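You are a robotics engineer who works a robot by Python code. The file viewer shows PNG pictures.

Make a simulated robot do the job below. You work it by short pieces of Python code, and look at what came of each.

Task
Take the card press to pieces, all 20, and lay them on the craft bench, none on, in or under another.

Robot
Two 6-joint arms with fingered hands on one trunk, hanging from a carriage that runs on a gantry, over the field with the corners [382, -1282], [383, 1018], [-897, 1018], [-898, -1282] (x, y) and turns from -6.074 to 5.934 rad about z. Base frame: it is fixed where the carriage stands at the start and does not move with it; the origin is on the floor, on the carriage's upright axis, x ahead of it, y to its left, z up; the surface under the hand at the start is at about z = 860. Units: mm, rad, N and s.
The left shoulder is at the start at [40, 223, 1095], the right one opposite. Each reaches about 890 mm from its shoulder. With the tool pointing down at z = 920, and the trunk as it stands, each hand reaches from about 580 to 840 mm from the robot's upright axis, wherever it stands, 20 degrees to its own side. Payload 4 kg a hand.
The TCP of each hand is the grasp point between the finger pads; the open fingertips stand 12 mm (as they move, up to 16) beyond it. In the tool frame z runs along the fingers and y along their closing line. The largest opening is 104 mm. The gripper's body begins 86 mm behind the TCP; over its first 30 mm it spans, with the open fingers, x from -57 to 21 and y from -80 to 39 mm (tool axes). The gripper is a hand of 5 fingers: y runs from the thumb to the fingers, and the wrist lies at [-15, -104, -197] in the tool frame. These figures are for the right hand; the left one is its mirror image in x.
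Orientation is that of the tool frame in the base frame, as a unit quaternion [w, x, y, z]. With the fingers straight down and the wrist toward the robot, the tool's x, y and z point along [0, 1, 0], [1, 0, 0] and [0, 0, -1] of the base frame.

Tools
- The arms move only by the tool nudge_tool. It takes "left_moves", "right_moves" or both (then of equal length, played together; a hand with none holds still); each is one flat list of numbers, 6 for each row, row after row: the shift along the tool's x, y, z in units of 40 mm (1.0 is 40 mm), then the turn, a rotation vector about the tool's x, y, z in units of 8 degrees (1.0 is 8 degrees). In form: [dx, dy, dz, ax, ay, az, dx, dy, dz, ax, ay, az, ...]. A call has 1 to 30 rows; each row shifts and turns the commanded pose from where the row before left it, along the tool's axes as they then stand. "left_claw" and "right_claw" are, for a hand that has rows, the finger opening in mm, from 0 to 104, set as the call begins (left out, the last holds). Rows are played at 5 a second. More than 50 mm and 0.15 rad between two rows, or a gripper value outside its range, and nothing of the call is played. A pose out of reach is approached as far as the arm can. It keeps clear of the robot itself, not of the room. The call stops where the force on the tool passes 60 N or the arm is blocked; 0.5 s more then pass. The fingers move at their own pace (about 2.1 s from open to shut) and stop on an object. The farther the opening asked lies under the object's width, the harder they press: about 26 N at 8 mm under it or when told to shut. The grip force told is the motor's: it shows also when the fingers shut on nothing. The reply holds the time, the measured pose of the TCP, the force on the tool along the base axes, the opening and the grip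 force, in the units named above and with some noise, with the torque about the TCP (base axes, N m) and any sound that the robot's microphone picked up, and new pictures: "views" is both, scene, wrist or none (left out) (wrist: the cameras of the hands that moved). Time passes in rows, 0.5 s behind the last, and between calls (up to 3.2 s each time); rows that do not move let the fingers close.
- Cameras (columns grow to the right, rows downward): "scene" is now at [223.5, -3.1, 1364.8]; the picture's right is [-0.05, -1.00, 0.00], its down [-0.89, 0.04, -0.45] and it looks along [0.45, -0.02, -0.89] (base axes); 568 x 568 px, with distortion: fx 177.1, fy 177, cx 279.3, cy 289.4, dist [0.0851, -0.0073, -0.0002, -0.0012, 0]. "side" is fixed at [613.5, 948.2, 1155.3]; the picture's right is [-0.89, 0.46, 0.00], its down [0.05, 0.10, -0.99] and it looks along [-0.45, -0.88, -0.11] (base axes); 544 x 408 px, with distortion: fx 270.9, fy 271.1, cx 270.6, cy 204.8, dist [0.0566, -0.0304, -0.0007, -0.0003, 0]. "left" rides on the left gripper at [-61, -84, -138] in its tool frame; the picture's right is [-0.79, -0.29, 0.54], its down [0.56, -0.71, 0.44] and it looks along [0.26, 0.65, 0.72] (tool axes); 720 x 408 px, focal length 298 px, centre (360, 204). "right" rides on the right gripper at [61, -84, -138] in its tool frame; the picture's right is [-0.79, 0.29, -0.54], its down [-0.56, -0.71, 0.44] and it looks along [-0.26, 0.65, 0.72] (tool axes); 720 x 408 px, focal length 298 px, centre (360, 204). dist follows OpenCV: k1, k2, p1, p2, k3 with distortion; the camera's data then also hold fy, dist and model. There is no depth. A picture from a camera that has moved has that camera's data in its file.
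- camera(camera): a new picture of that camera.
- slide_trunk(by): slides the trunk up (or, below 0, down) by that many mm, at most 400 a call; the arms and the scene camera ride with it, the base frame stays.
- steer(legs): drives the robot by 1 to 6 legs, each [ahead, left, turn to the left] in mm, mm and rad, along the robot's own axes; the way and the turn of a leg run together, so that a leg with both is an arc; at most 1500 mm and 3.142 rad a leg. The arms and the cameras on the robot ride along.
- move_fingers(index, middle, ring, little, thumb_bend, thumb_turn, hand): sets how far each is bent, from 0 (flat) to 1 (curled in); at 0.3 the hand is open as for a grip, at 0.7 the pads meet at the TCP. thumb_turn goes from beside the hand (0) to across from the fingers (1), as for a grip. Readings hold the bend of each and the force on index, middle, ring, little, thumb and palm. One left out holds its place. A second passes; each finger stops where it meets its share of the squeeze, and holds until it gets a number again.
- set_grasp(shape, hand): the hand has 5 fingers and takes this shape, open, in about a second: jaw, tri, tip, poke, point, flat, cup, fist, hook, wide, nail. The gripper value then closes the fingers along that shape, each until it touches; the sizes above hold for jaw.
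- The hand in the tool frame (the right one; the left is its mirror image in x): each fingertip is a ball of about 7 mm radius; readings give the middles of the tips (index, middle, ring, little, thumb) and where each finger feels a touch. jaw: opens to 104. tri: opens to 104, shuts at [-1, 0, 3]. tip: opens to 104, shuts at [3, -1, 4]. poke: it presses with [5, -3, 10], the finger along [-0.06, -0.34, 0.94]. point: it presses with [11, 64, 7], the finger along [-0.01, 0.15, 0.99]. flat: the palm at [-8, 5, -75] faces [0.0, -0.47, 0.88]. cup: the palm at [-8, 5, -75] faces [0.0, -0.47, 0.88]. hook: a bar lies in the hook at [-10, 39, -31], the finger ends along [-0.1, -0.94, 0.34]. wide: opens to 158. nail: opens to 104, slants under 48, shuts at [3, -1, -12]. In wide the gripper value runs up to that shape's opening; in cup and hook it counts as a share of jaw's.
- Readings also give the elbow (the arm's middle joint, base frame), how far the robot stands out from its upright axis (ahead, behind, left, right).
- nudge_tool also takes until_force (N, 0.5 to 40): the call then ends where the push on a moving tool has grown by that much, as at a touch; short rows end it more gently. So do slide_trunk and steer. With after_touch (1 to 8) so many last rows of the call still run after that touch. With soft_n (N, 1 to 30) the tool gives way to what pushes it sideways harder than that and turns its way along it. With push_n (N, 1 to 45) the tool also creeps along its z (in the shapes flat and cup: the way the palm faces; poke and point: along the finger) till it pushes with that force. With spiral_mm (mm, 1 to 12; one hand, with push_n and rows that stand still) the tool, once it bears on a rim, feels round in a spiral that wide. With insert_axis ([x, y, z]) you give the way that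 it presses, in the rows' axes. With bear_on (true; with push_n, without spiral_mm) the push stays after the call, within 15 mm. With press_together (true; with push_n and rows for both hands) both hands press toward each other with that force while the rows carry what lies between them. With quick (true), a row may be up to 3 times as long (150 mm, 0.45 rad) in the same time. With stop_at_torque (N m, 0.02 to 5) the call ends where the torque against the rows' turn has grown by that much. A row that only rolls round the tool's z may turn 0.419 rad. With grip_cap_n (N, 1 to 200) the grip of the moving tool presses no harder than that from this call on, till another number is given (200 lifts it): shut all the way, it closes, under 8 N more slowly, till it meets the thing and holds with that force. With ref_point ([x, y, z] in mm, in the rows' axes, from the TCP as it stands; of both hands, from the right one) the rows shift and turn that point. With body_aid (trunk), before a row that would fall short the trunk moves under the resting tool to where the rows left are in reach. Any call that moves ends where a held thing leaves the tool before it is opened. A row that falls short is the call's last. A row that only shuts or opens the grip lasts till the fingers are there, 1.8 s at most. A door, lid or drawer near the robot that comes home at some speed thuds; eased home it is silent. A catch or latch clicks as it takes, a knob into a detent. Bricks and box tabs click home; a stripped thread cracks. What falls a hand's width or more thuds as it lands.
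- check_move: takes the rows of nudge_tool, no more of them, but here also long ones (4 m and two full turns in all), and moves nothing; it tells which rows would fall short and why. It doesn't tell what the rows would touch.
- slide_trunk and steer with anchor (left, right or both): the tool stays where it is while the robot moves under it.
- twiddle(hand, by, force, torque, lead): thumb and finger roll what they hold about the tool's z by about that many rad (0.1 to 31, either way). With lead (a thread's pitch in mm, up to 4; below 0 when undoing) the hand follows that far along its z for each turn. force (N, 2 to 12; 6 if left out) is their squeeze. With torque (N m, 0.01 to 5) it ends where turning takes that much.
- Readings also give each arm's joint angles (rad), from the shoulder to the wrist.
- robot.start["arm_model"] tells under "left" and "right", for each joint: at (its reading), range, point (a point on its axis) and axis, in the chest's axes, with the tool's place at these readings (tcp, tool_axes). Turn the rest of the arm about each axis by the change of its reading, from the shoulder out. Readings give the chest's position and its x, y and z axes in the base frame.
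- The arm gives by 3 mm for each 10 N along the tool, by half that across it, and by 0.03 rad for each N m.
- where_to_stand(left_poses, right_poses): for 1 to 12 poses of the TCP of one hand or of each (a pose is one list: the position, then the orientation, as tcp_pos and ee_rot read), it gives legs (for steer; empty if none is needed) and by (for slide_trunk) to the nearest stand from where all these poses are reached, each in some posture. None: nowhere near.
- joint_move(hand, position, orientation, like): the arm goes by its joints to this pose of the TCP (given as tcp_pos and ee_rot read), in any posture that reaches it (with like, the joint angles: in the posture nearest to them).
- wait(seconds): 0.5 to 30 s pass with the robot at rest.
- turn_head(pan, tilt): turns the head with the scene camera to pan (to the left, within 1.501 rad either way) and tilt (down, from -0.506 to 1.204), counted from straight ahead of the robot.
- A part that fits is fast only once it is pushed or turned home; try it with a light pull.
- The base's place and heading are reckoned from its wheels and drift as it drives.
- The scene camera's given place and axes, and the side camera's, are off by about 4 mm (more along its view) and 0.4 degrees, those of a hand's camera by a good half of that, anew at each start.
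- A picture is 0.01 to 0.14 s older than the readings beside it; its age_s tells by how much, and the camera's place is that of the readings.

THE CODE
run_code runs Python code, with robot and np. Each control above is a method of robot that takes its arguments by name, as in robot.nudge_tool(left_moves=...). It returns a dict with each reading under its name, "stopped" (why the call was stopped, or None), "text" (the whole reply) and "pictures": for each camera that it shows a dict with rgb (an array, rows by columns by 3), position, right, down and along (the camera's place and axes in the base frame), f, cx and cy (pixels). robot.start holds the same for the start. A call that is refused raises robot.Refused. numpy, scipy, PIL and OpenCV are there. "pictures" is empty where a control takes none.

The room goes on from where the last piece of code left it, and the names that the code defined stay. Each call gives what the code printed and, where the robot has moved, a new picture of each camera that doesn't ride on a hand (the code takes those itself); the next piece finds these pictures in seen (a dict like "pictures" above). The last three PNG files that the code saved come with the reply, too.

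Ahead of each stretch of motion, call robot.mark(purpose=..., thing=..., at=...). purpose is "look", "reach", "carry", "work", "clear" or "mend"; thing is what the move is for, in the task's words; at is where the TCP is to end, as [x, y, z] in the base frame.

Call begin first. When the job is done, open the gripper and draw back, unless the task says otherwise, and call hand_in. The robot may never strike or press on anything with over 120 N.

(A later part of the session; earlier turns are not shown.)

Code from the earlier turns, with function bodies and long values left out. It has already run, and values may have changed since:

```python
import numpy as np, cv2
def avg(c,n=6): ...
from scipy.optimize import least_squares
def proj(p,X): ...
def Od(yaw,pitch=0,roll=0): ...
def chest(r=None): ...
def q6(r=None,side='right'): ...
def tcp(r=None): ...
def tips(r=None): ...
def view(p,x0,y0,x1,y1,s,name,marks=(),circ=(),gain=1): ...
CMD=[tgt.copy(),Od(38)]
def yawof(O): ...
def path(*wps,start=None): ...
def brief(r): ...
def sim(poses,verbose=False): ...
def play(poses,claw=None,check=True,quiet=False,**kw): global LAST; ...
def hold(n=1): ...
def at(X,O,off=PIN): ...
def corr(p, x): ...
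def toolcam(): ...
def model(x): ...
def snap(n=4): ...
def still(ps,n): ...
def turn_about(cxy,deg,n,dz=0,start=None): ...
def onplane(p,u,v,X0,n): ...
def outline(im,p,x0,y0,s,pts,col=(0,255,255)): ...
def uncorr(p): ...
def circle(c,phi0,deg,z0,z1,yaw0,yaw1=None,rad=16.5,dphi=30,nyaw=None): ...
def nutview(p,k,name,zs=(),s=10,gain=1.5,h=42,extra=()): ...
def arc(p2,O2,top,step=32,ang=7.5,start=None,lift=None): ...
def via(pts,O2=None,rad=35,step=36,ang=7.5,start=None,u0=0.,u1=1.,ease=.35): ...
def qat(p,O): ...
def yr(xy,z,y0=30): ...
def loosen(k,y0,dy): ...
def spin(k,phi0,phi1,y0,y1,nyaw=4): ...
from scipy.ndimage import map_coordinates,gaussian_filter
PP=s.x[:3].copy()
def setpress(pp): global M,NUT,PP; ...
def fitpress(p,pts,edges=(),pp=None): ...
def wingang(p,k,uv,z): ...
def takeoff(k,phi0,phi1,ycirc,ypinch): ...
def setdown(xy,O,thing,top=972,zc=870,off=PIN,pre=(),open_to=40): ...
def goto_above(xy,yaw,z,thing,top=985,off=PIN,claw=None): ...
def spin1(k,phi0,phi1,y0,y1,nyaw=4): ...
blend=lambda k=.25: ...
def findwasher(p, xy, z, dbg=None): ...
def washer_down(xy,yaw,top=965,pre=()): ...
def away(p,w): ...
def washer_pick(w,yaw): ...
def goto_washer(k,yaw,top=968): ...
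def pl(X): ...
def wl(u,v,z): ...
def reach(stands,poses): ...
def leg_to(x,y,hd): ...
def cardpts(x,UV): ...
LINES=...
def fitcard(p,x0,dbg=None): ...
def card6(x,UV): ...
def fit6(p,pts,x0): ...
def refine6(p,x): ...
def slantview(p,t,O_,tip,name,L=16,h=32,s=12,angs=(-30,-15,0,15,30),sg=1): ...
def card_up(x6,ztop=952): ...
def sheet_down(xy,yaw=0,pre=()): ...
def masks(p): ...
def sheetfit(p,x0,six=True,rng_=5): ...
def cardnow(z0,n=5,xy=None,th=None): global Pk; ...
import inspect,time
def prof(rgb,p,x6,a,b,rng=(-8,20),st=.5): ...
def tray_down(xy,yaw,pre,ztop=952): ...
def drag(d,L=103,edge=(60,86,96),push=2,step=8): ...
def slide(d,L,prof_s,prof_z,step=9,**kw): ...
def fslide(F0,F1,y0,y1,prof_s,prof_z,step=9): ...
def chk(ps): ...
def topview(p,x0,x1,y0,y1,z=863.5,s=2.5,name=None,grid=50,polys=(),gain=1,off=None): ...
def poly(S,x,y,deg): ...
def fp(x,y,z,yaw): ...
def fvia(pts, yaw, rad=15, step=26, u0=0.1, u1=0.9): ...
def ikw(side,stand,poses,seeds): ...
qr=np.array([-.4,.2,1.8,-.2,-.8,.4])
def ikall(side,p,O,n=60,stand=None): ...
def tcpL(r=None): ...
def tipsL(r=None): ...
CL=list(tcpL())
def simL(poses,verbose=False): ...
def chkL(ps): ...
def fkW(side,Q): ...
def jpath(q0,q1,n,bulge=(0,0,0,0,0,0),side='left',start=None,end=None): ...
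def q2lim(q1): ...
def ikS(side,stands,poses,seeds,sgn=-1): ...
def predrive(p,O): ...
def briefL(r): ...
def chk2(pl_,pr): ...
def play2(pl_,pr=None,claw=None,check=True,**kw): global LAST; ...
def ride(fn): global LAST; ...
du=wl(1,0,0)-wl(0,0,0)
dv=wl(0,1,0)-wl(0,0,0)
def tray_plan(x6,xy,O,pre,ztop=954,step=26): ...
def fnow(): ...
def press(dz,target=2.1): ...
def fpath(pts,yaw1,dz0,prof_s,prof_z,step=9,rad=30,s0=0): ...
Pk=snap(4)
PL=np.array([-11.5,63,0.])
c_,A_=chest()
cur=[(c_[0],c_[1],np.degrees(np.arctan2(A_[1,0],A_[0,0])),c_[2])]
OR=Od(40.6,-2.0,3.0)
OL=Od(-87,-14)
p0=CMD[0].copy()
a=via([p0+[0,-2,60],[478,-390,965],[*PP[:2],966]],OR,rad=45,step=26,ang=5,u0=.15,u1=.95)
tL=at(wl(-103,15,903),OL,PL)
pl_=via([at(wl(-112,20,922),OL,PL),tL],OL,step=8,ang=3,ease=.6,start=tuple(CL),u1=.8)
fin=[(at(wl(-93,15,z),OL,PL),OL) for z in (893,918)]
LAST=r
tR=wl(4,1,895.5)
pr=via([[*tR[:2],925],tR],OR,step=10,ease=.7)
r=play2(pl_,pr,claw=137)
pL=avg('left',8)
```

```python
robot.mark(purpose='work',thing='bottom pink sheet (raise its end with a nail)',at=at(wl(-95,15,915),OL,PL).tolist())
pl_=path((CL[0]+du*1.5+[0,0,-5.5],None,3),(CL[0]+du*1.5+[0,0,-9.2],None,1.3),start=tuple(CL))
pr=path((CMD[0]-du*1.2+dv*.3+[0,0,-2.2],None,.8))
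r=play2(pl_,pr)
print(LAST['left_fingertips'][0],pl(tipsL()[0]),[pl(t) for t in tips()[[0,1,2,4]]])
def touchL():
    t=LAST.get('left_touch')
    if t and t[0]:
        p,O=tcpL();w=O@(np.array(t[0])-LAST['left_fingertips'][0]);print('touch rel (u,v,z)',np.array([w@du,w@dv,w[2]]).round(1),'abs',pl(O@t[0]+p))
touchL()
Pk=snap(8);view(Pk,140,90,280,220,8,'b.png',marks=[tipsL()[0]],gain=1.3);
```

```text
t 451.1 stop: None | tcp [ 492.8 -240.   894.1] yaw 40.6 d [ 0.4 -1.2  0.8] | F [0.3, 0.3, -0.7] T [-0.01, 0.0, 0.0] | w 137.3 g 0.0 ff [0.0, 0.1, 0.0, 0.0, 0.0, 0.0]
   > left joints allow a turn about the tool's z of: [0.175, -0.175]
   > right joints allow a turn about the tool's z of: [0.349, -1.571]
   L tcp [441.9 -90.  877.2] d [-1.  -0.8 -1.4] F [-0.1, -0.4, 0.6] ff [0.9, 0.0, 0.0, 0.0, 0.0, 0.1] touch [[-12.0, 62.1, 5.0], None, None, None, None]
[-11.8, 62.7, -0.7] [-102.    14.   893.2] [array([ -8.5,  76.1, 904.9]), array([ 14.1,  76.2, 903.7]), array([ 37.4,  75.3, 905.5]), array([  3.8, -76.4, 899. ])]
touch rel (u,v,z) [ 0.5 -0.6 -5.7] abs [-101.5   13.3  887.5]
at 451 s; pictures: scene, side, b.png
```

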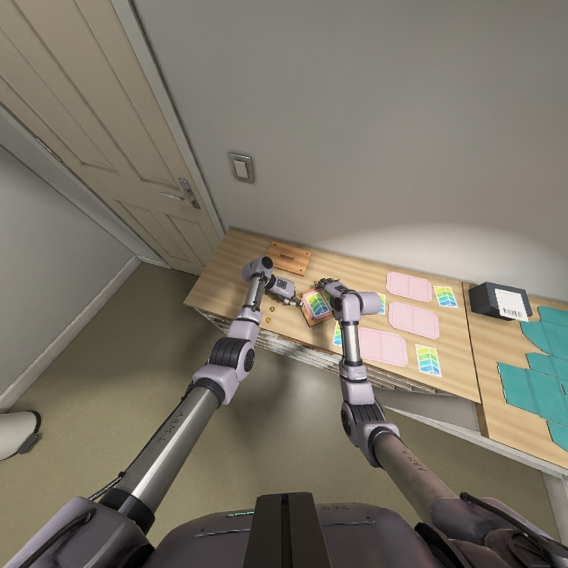

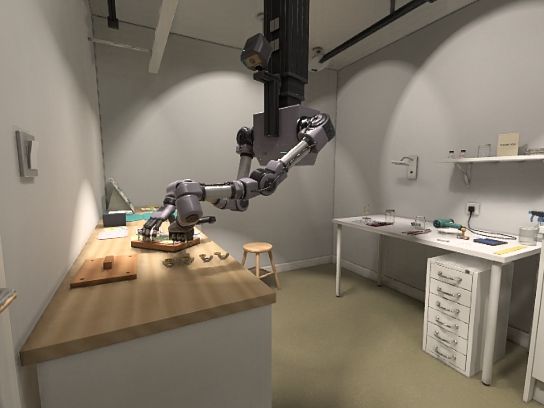

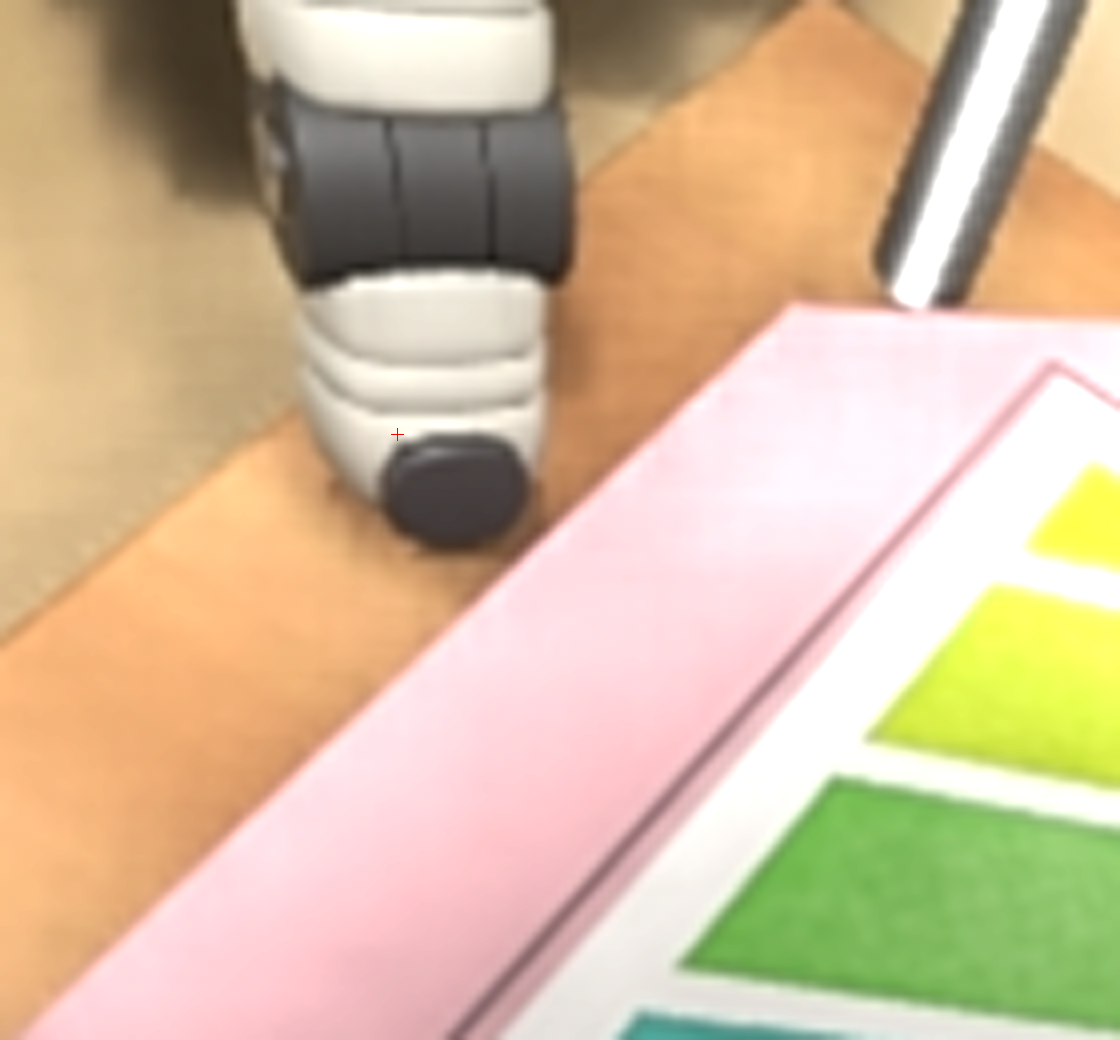

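```python
pl_=path((CL[0]+du*8,None,1.6),start=tuple(CL))
r=play2(pl_)
print(LAST['left_fingertips'][0],pl(tipsL()[0]));touchL()
x6,e=cardnow(894,n=10)
view(Pk,140,90,280,220,8,'b.png',marks=[tipsL()[0]],gain=1.3);
pL=avg('left',8);view(pL,260,90,500,280,5,'c.png',gain=1.3);
```

```text
t 452.5 stop: None | tcp [ 492.4 -239.7  893.9] yaw 40.6 d [ 0.  -0.9  0.6] | F [-0.2, 0.0, 0.1] T [0.03, -0.04, 0.01] | w 137.3 g 0.0 ff [0.1, 0.0, 0.1, 0.0, 0.0, 0.0]
   > left joints allow a turn about the tool's z of: [0.175, 0.0]
   L tcp [446.1 -94.5 879.1] d [-2.   0.8  0.5] F [-2.9, 3.0, 2.8] ff [5.2, 0.0, 0.0, 0.1, 0.0, 0.0] touch [[-8.8, 64.2, 6.0], None, None, None, None]
[-11.3, 60.3, 0.3] [-97.4  15.8 893.8]
touch rel (u,v,z) [ 5.6 -1.2 -4.6] abs [-91.8  14.6 889.2]
sheet [  4.    0.3 894.4] [-49.8, -0.03, -0.78] 147 0.2 tool c/far/near [[-0.5, -0.4, -0.6], [-1.1, 61.5, 2.2], [0.1, -62.4, -3.3]]
at 452 s; pictures: scene, side, b.png, c.png
```

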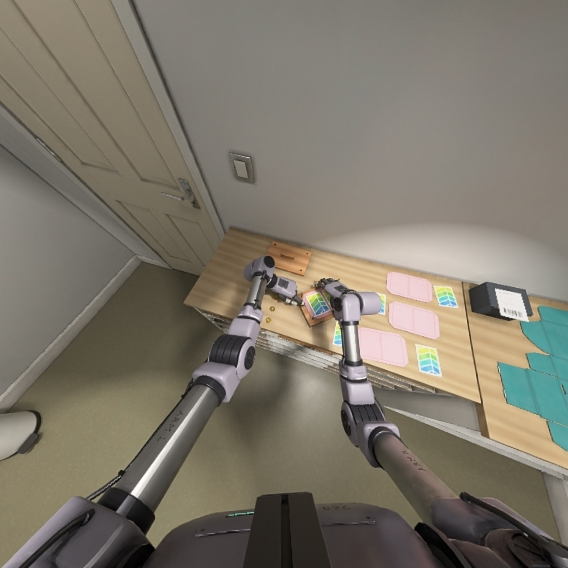

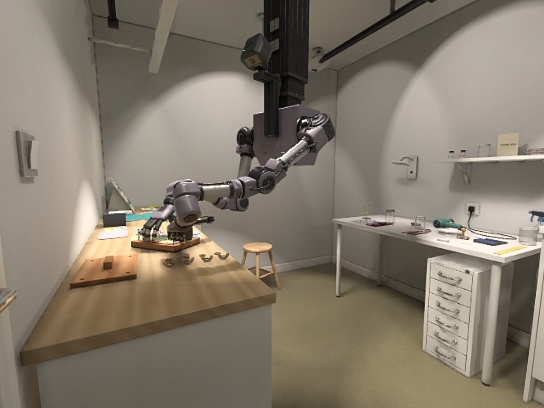

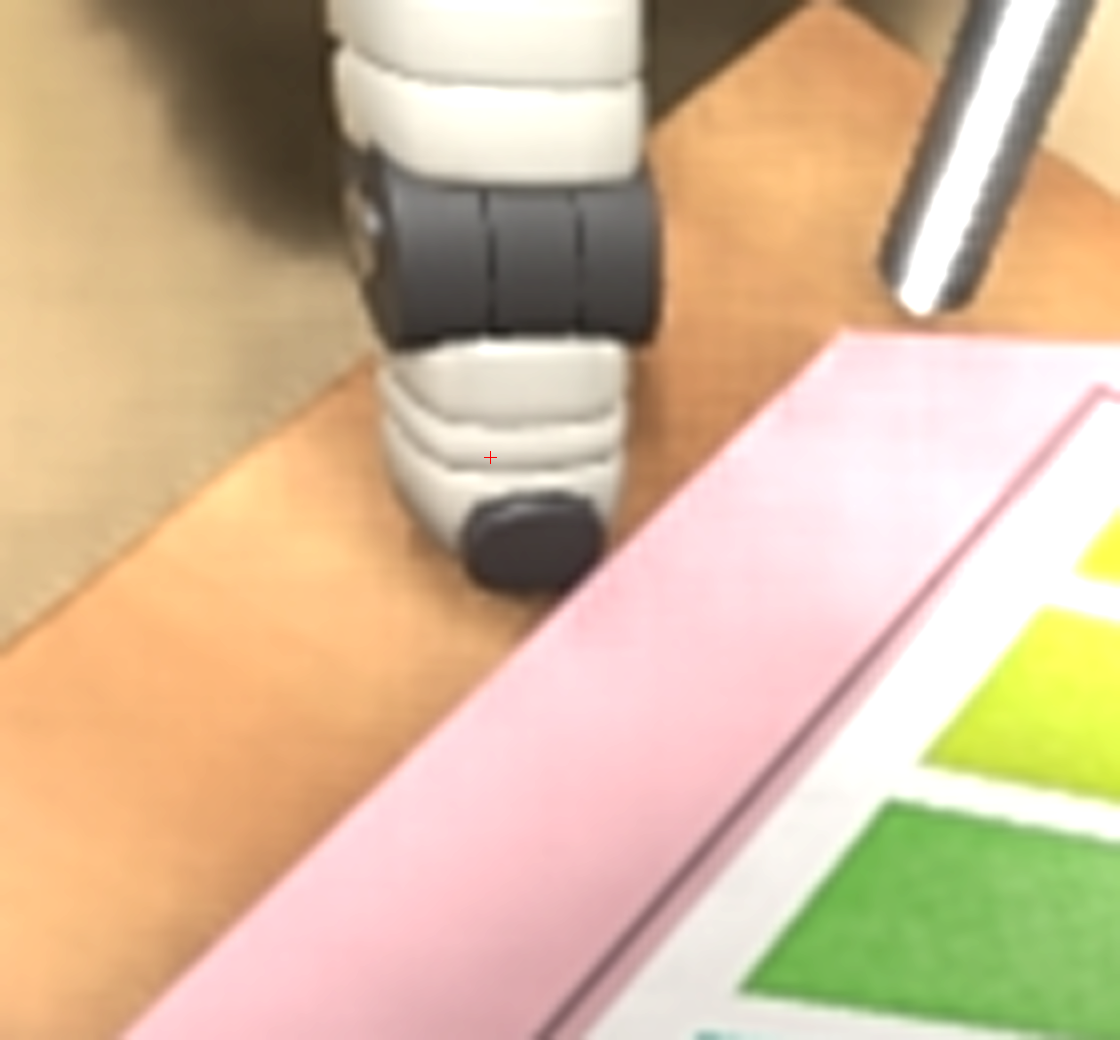

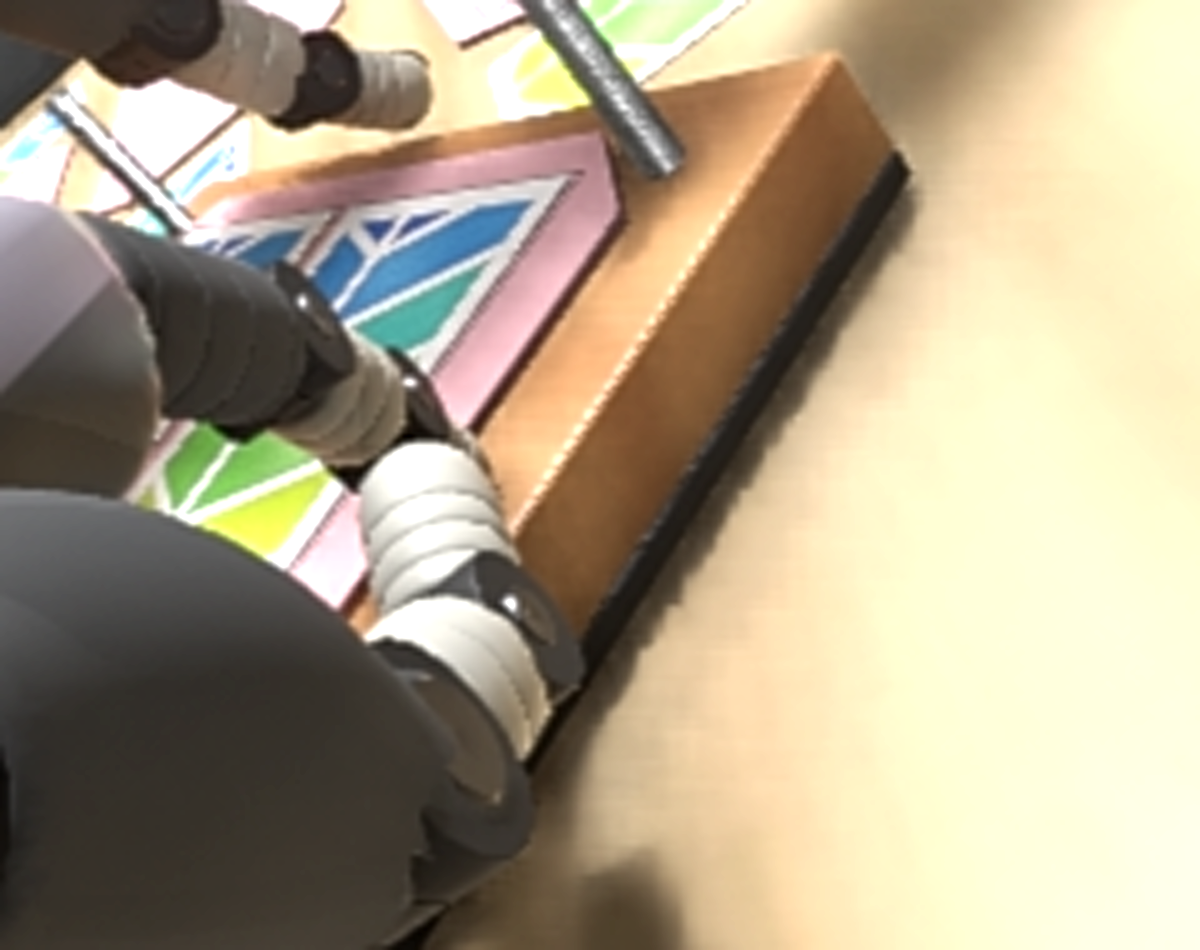

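```python
Lc=CL[0].copy()
pl_=[(Lc+du*a_+[0,0,h_],OL) for a_,h_ in ((.2,3),(.5,10),(1.0,18),(1.4,22.5))]
r=play2(pl_);touchL()
if r['left_finger forces'][0]>.7:
    robot.mark(purpose='reach',thing='bottom pink sheet with two cards',at=CMD[0].tolist())
    r=play2(None,hold(3),claw=123,grip_cap_n=4.5,check=False);touchL()
    print(tips(),LAST['right_fingertips'])
x6,e=cardnow(903 if r['left_finger forces'][0]>.7 else 894,n=8)
view(Pk,0,0,720,408,2,'a.png');
pL=avg('left',8);view(pL,260,90,500,280,5,'c.png',gain=1.3);
```

```text
t 453.7 stop: None | tcp [ 492.5 -239.7  894. ] yaw 40.6 d [ 0.1 -0.9  0.7] | F [0.0, 0.3, -0.6] T [-0.03, -0.02, 0.01] | w 137.3 g 0.0 ff [0.0, 0.1, 0.0, 0.1, 0.0, 0.0]
   > left joints allow a turn about the tool's z of: [0.175, 0.0]
   L tcp [446.6 -95.9 898.2] d [-2.4  0.5 -2.9] F [-3.0, 3.8, 0.5] ff [3.6, 0.1, 0.0, 0.0, 0.0, 0.0] touch [[-7.4, 66.7, 6.1], None, None, None, None]
touch rel (u,v,z) [ 8.4 -1.6 -4.1] abs [-87.6  13.6 908.6]
t 455.1 stop: stopped in row 3 (right hand): the held thing left the tool; the commanded pose is now the measured one | tcp [ 492.6 -238.8  893.2] yaw 40.6 d [ 0.2  0.  -0.1] | F [1.1, 1.0, 1.5] T [-0.05, 0.08, 0.05] | w 129.3 g 4.8 ff [1.4, 0.0, 0.9, 0.0, 2.0, 0.0]
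   > right_mean force: [-0.12, -0.09, 0.43]
   > right_touch: [[12.3, 62.7, -7.6], -, [-31.6, 62.2, -3.5], -, [-0.5, -67.0, -2.8]]
   > right joints allow a turn about the tool's z of: [0.349, -1.571]
   > stopped in row 3 (right hand): the held thing left the tool; the commanded pose is now the measured one
   L tcp [446.8 -93.6 899. ] d [-2.2  2.8 -2.1] F [-2.1, 2.3, 0.2] ff [3.4, 0.0, 0.0, 0.0, 0.0, 0.1] touch [[-7.9, 69.5, 4.7], None, None, None, None]
touch rel (u,v,z) [ 8.1 -2.2 -3.3] abs [-87.8  13.2 911.4]
[[ 536.3 -185.6  898.5]
 [ 552.2 -200.6  898. ]
 [ 564.5 -219.5  897.6]
 [ 575.1 -243.1  914. ]
 [ 438.8 -285.1  895.2]] [[12.1, 67.9, -2.6], [-9.7, 70.2, -3.1], [-32.0, 67.2, -4.0], [-55.9, 60.4, -21.8], [0.1, -70.9, -4.2]]
sheet [  3.3   1.2 905.3] [-49.78, 5.95, -0.63] 123 0.13 tool c/far/near [[0.3, 0.1, -12.1], [-0.2, 62.0, -9.5], [0.8, -61.8, -14.7]]
at 455 s; pictures: scene, side, a.png, c.png
```

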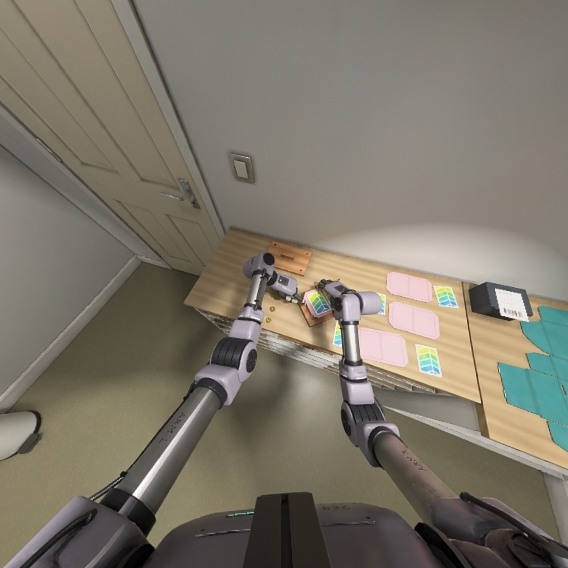

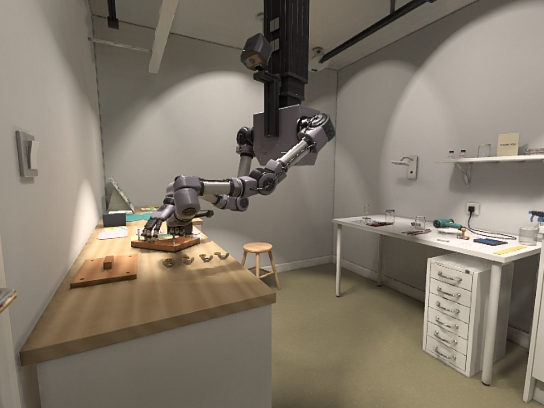

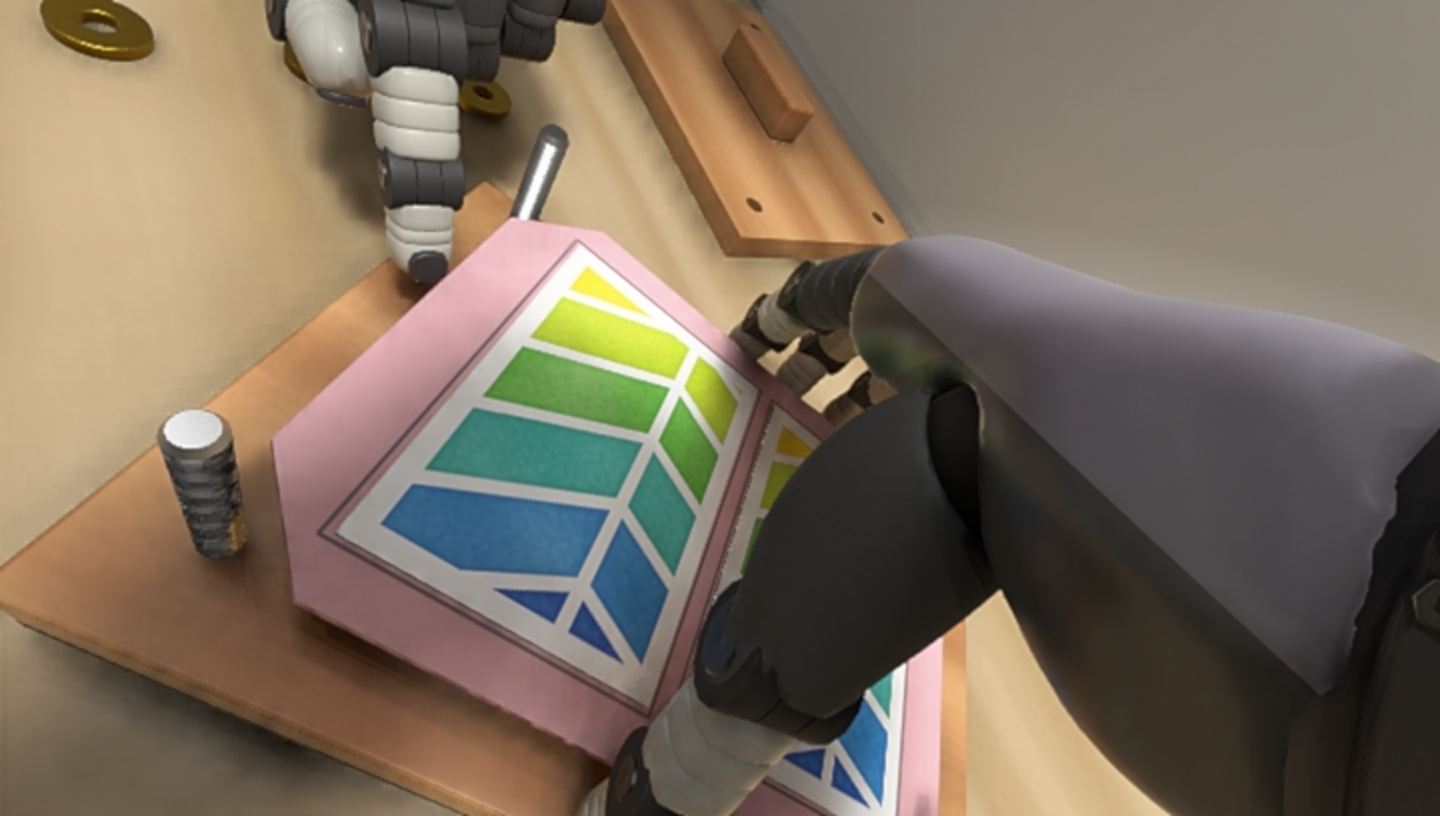

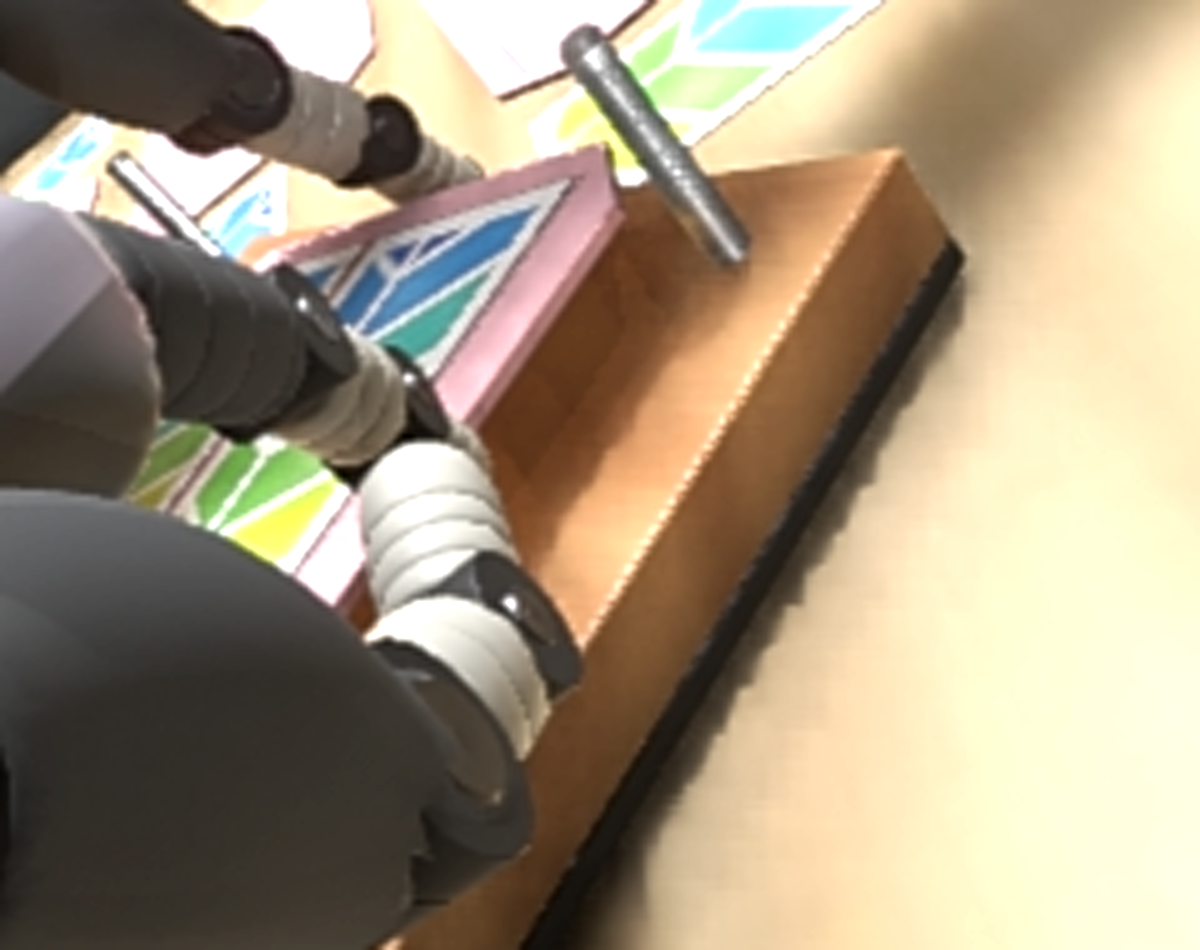

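```python
r=play2(None,still(path((CMD[0]+[0,0,.6],None,5)),2),claw=123,grip_cap_n=4.5,check=False);touchL()
print(tips(),LAST['right_fingertips'])
x6,e=cardnow(905,n=8)
view(Pk,0,0,720,408,2,'a.png');
```

```text
t 455.8 stop: None | tcp [ 492.8 -238.8  893.3] yaw 40.5 d [ 0.2  0.  -0.5] | F [-1.1, 1.2, 0.9] T [-0.03, 0.04, 0.07] | w 129.6 g 4.5 ff [1.5, 0.1, 0.7, 0.0, 2.0, 0.0]
   > right_mean force: [0.03, 0.89, 0.75]
   > right_touch: [[12.0, 61.7, -7.0], -, [-32.2, 61.4, -4.0], -, [-0.6, -64.3, -4.7]]
   > right joints allow a turn about the tool's z of: [0.349, -1.571]
   L tcp [446.8 -93.4 899. ] d [-2.2  3.  -2.1] F [-0.7, 3.9, 0.0] ff [3.5, 0.0, 0.0, 0.0, 0.1, 0.0] touch [[-8.1, 69.1, 4.4], None, None, None, None]
touch rel (u,v,z) [ 7.6 -2.  -3.1] abs [-88.4  13.5 911.6]
[[ 536.6 -185.7  898.5]
 [ 551.9 -202.4  897.9]
 [ 565.2 -219.7  898.5]
 [ 575.3 -243.2  913.8]
 [ 438.9 -285.   895.5]] [[12.1, 67.9, -2.6], [-10.6, 68.7, -3.2], [-32.3, 67.6, -5.0], [-55.9, 60.4, -21.8], [0.1, -70.9, -4.2]]
sheet [  2.5   2.7 907.6] [-49.56, -0.34, 0.27] 89 0.06 tool c/far/near [[1.3, 1.5, -14.2], [1.1, 63.4, -12.7], [1.4, -60.5, -15.6]]
at 456 s; pictures: scene, side, a.png
```

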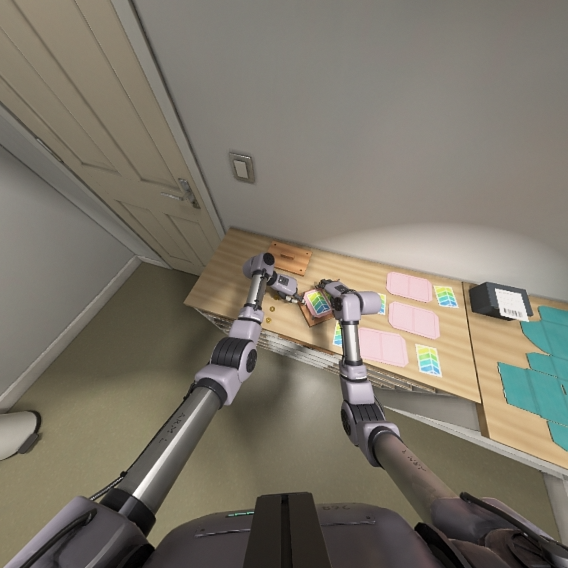

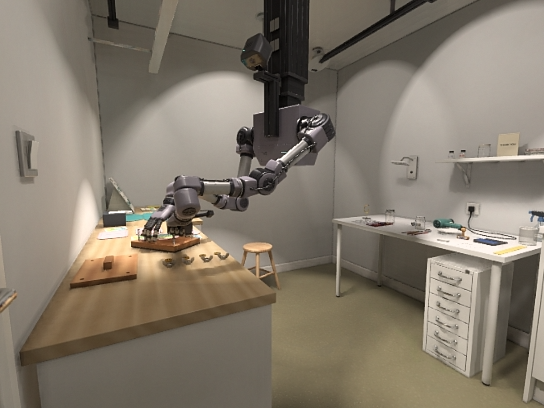

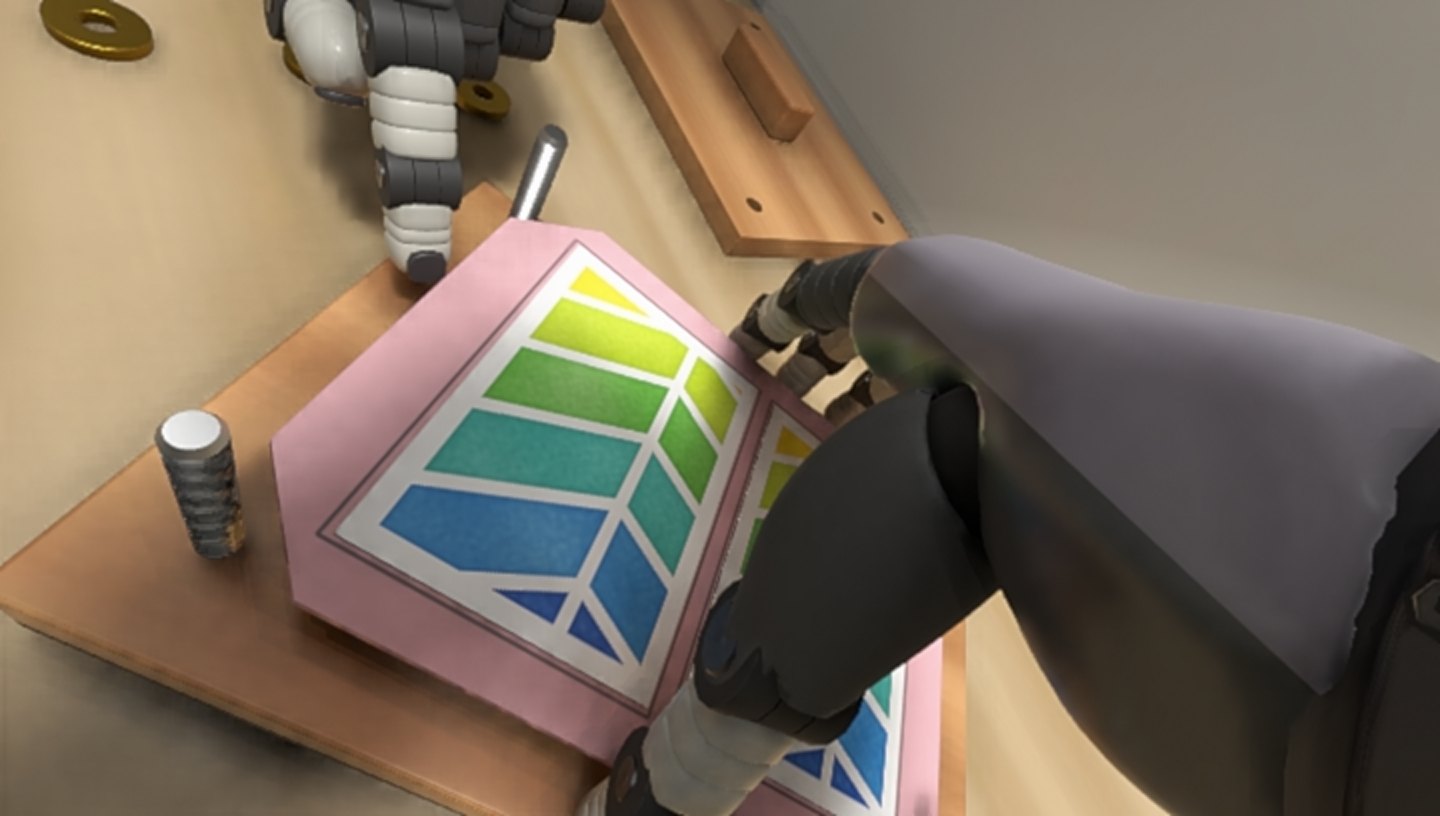

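```python
def sheetfit6(p,x0):
    x=np.array(x0,float);rgb,pink=masks(p);g=gaussian_filter(np.log(rgb.sum(2)+10),.6)
    for it,sr in enumerate((4,3,2,1.3,1.2)):
        ob=[]
        for a,b in LINES:
            UV=np.linspace(a,b,29)[2:-2];uv=proj(p,card6(x,UV));d=uv[-1]-uv[0];d/=np.linalg.norm(d);n=np.array([-d[1],d[0]])
            for q,w in zip(UV,uv):
                if not(7<w[0]<712 and 7<w[1]<400): continue
                ss=np.arange(-sr,sr+.01,.1);pp=w+ss[:,None]*n
                f=lambda o:map_coordinates(g,[pp[:,1]+o*n[1],pp[:,0]+o*n[0]],order=3,prefilter=False)
                v=np.minimum(f(1.6),f(-1.6))-f(0);i=v.argmax();i=np.argmin(np.where(np.abs(ss-ss[i])<.5,f(0),99))
                e1=(pp[i]+2.5*n).round().astype(int);e2=(pp[i]-2.5*n).round().astype(int)
                if v[i]>.025 and 0<i<len(ss)-1 and (pink[e1[1],e1[0]] or pink[e2[1],e2[0]]): ob.append((q,pp[i],n))
        if len(ob)<25: return None
        Q=np.array([o[0] for o in ob]);W_=np.array([o[1] for o in ob]);Nn=np.array([o[2] for o in ob])
        x=least_squares(lambda x:((proj(p,card6(x,Q))-W_)*Nn).sum(1),x,x_scale=[1,1,1,.01,.01,.01],loss='soft_l1',f_scale=.3).x
    t,O_=tcp();print('sheet',pl(x[:3]),np.degrees(x[3:]).round(2).tolist(),len(ob),((card6(x,[(0,0),(0,62),(0,-62)])-t)@O_).round(1).tolist())
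    return x
x6=sheetfit6(Pk,[*wl(3.3,1.2,905.3),*np.radians([-49.78,5.95,-.63])]);t0_=tcp()[0]
robot.mark(purpose='carry',thing='bottom pink sheet with two cards',at=[*CMD[0][:2],904])
Lc=CL[0].copy()
pl_=[(Lc-du*5+[0,0,-1],OL),(Lc-du*12+dv*2,OL),(Lc-du*22+dv*7+[0,0,6],OL),(Lc-du*33+dv*15+[0,0,15],OL),(Lc-du*42+dv*22+[0,0,24],OL),(Lc-du*46+dv*26+[0,0,28],OL)]
pr=hold(2)+path((CMD[0]-du*1+[0,0,2],None,1.2),(CMD[0]-du*2.5+[0,0,10],None,4.2))
r=play2(pl_,pr);print(LAST['right_fingertips'])
Pk=snap(8);x6=sheetfit6(Pk,np.r_[x6[:3]+tcp()[0]-t0_,x6[3:]])
view(Pk,0,0,720,408,2,'a.png');
pL=avg('left',8);view(pL,260,90,500,280,5,'c.png',gain=1.3);
```

```text
sheet [  3.4   1.3 905.1] [-49.66, 6.43, -0.64] 135 [[0.3, 0.0, -11.8], [0.1, 62.0, -9.4], [0.6, -61.9, -14.3]]
t 456.9 stop: stopped in row 4 (right hand): the held thing left the tool; the commanded pose is now the measured one | tcp [ 492.2 -240.5  894.7] yaw 40.5 d [ 1.2 -3.6 -9.1] | F [0.1, -1.1, 1.3] T [-0.06, 0.09, -0.02] | w 129.7 g 4.3 ff [0.0, 0.1, 0.0, 0.1, 1.6, 0.0]
   > right_touch: [-, -, -, -, [-0.4, -69.2, 4.0]]
   > left joints allow a turn about the tool's z of: [0.175, 0.0]
   > right joints allow a turn about the tool's z of: [0.349, -1.571]
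   > stopped in row 4 (right hand): the held thing left the tool; the commanded pose is now the measured one
   L tcp [441.4 -84.2 899.7] d [  2.7 -39.6 -29.4] F [-0.1, -0.1, 0.0] ff [0.0, 0.0, 0.0, 0.0, 0.1, 0.0] touch None
[[11.7, 65.9, -1.9], [-10.6, 68.7, -3.2], [-31.3, 68.1, -5.0], [-57.2, 63.8, -24.7], [-0.2, -68.8, -2.9]]
at 460 s; pictures: scene, side, a.png, c.png
```

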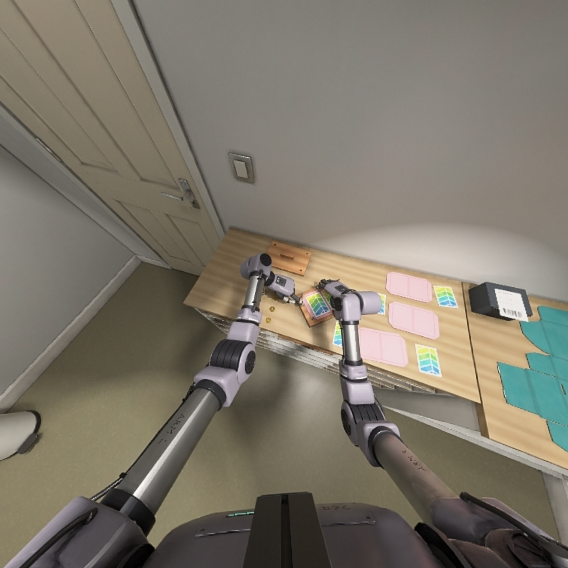

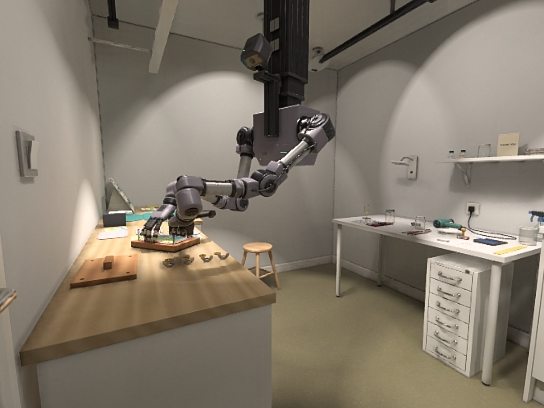

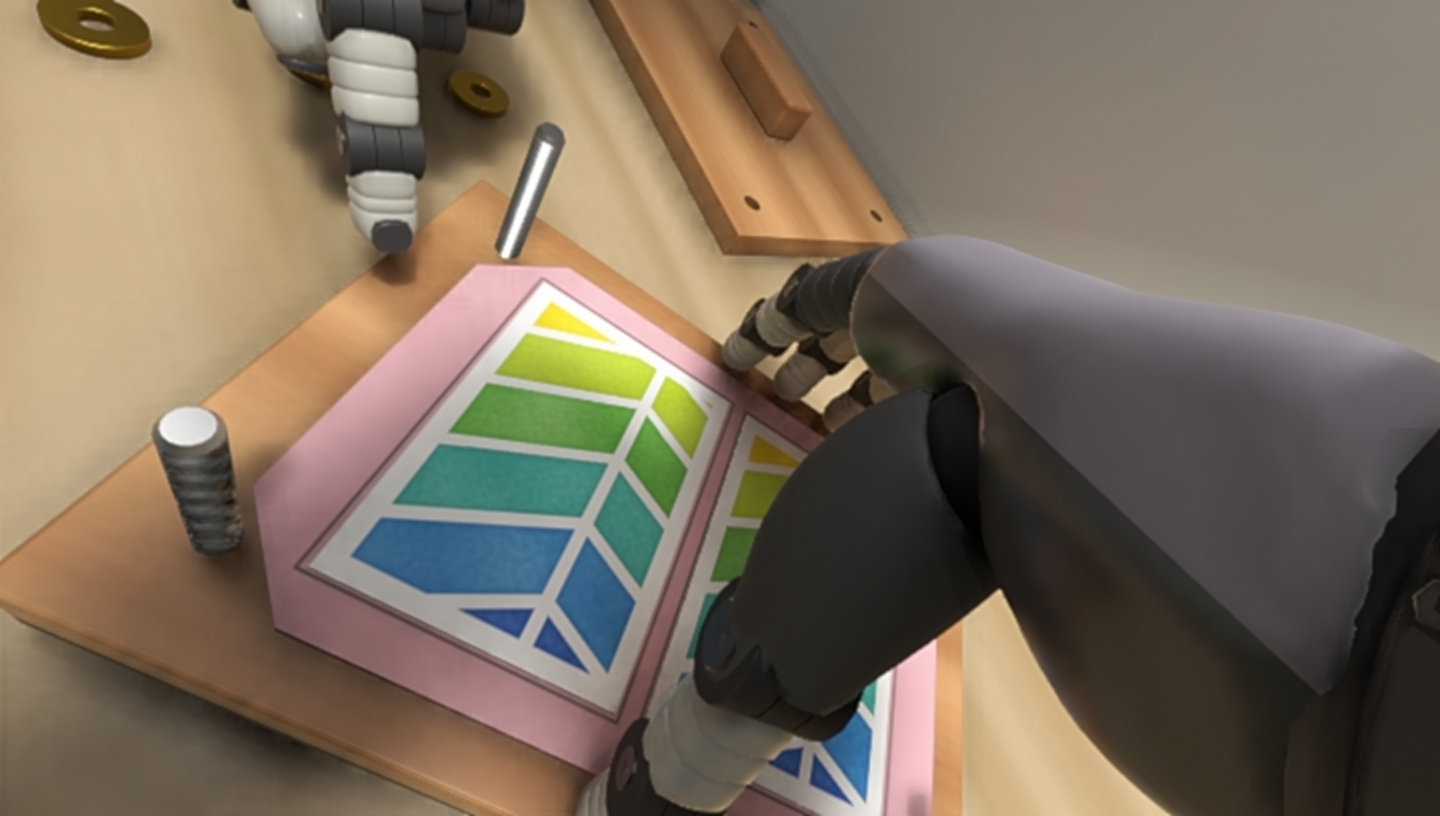

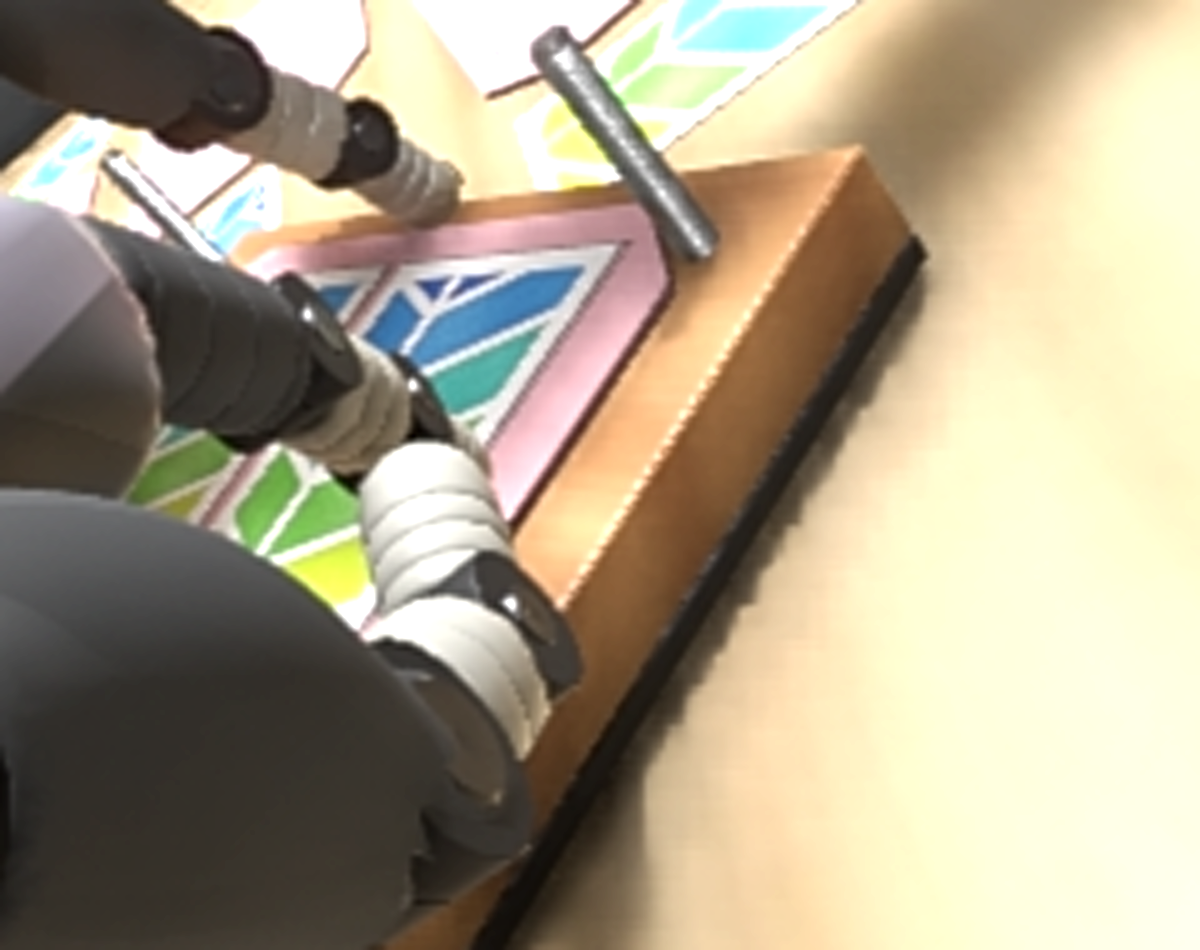

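```python
x6,e=cardnow(894,n=8)
OR=Od(40.6,-1.2,3.0)
robot.mark(purpose='mend',thing='bottom pink sheet with two cards',at=wl(3.6,1.2,895.5).tolist())
uS=pl(x6[:3])[0];print(uS,pl(tipsL()[0]),LAST['left_fingertips'][0])
pr=path((wl(3.6,1.2,895.5),OR,.5))
uf=uS-92-10.5
pl_=path((at(wl(uf-1,15,906),OL,PL),OL,5),(at(wl(uf,15,898),OL,PL),OL,4),(at(wl(uf,15,893.6),OL,PL),OL,1.5),start=tuple(CL))
r=play2(pl_,pr,claw=137);touchL()
print(LAST['left_fingertips'][0],pl(tipsL()[0]),[pl(t) for t in tips()[[0,1,2,4]]])
x6,e=cardnow(894,n=8)
view(Pk,140,90,280,220,8,'b.png',marks=[tipsL()[0]],gain=1.3);
```

```text
sheet [  2.8  -2.  895.2] [-49.08, 0.04, -0.94] 143 0.19 tool c/far/near [[1.2, -2.1, -0.5], [1.4, 59.9, 2.3], [0.9, -64.0, -3.3]]
2.8 [-106.4   17.6  915.3] [-11.2, 62.8, -0.4]
t 464.3 stop: None | tcp [ 494.1 -240.2  893.8] yaw 40.5 d [ 1.3 -0.7 -1.7] | F [0.4, -0.6, -0.4] T [-0.01, -0.01, -0.02] | w 136.8 g 0.0 ff [0.1, 0.1, 0.0, 0.0, 0.1, 0.0]
   > left joints allow a turn about the tool's z of: [0.175, -0.175]
   > right joints allow a turn about the tool's z of: [0.349, -1.571]
   L tcp [444.4 -90.4 879.3] d [0.3 0.2 0.9] F [-0.4, -0.2, 1.3] ff [1.1, 0.0, 0.0, 0.0, 0.0, 0.1] touch [[-10.7, 62.3, 5.7], None, None, None, None]
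touch rel (u,v,z) [ 1.1 -0.2 -6. ] abs [-98.6  15.6 889. ]
[-11.2, 62.8, -0.4] [-99.7  15.8 895. ] [array([ -7.6,  75.3, 904.6]), array([ 16.1,  77.6, 902.1]), array([ 39.5,  77.2, 904.4]), array([  5.1, -75.4, 898.3])]
sheet [  1.   -1.2 895.5] [-49.15, 0.04, -1.0] 145 0.19 tool c/far/near [[4.0, -2.9, -1.6], [4.3, 59.1, 1.1], [3.8, -64.8, -4.4]]
at 464 s; pictures: scene, side, b.png
```

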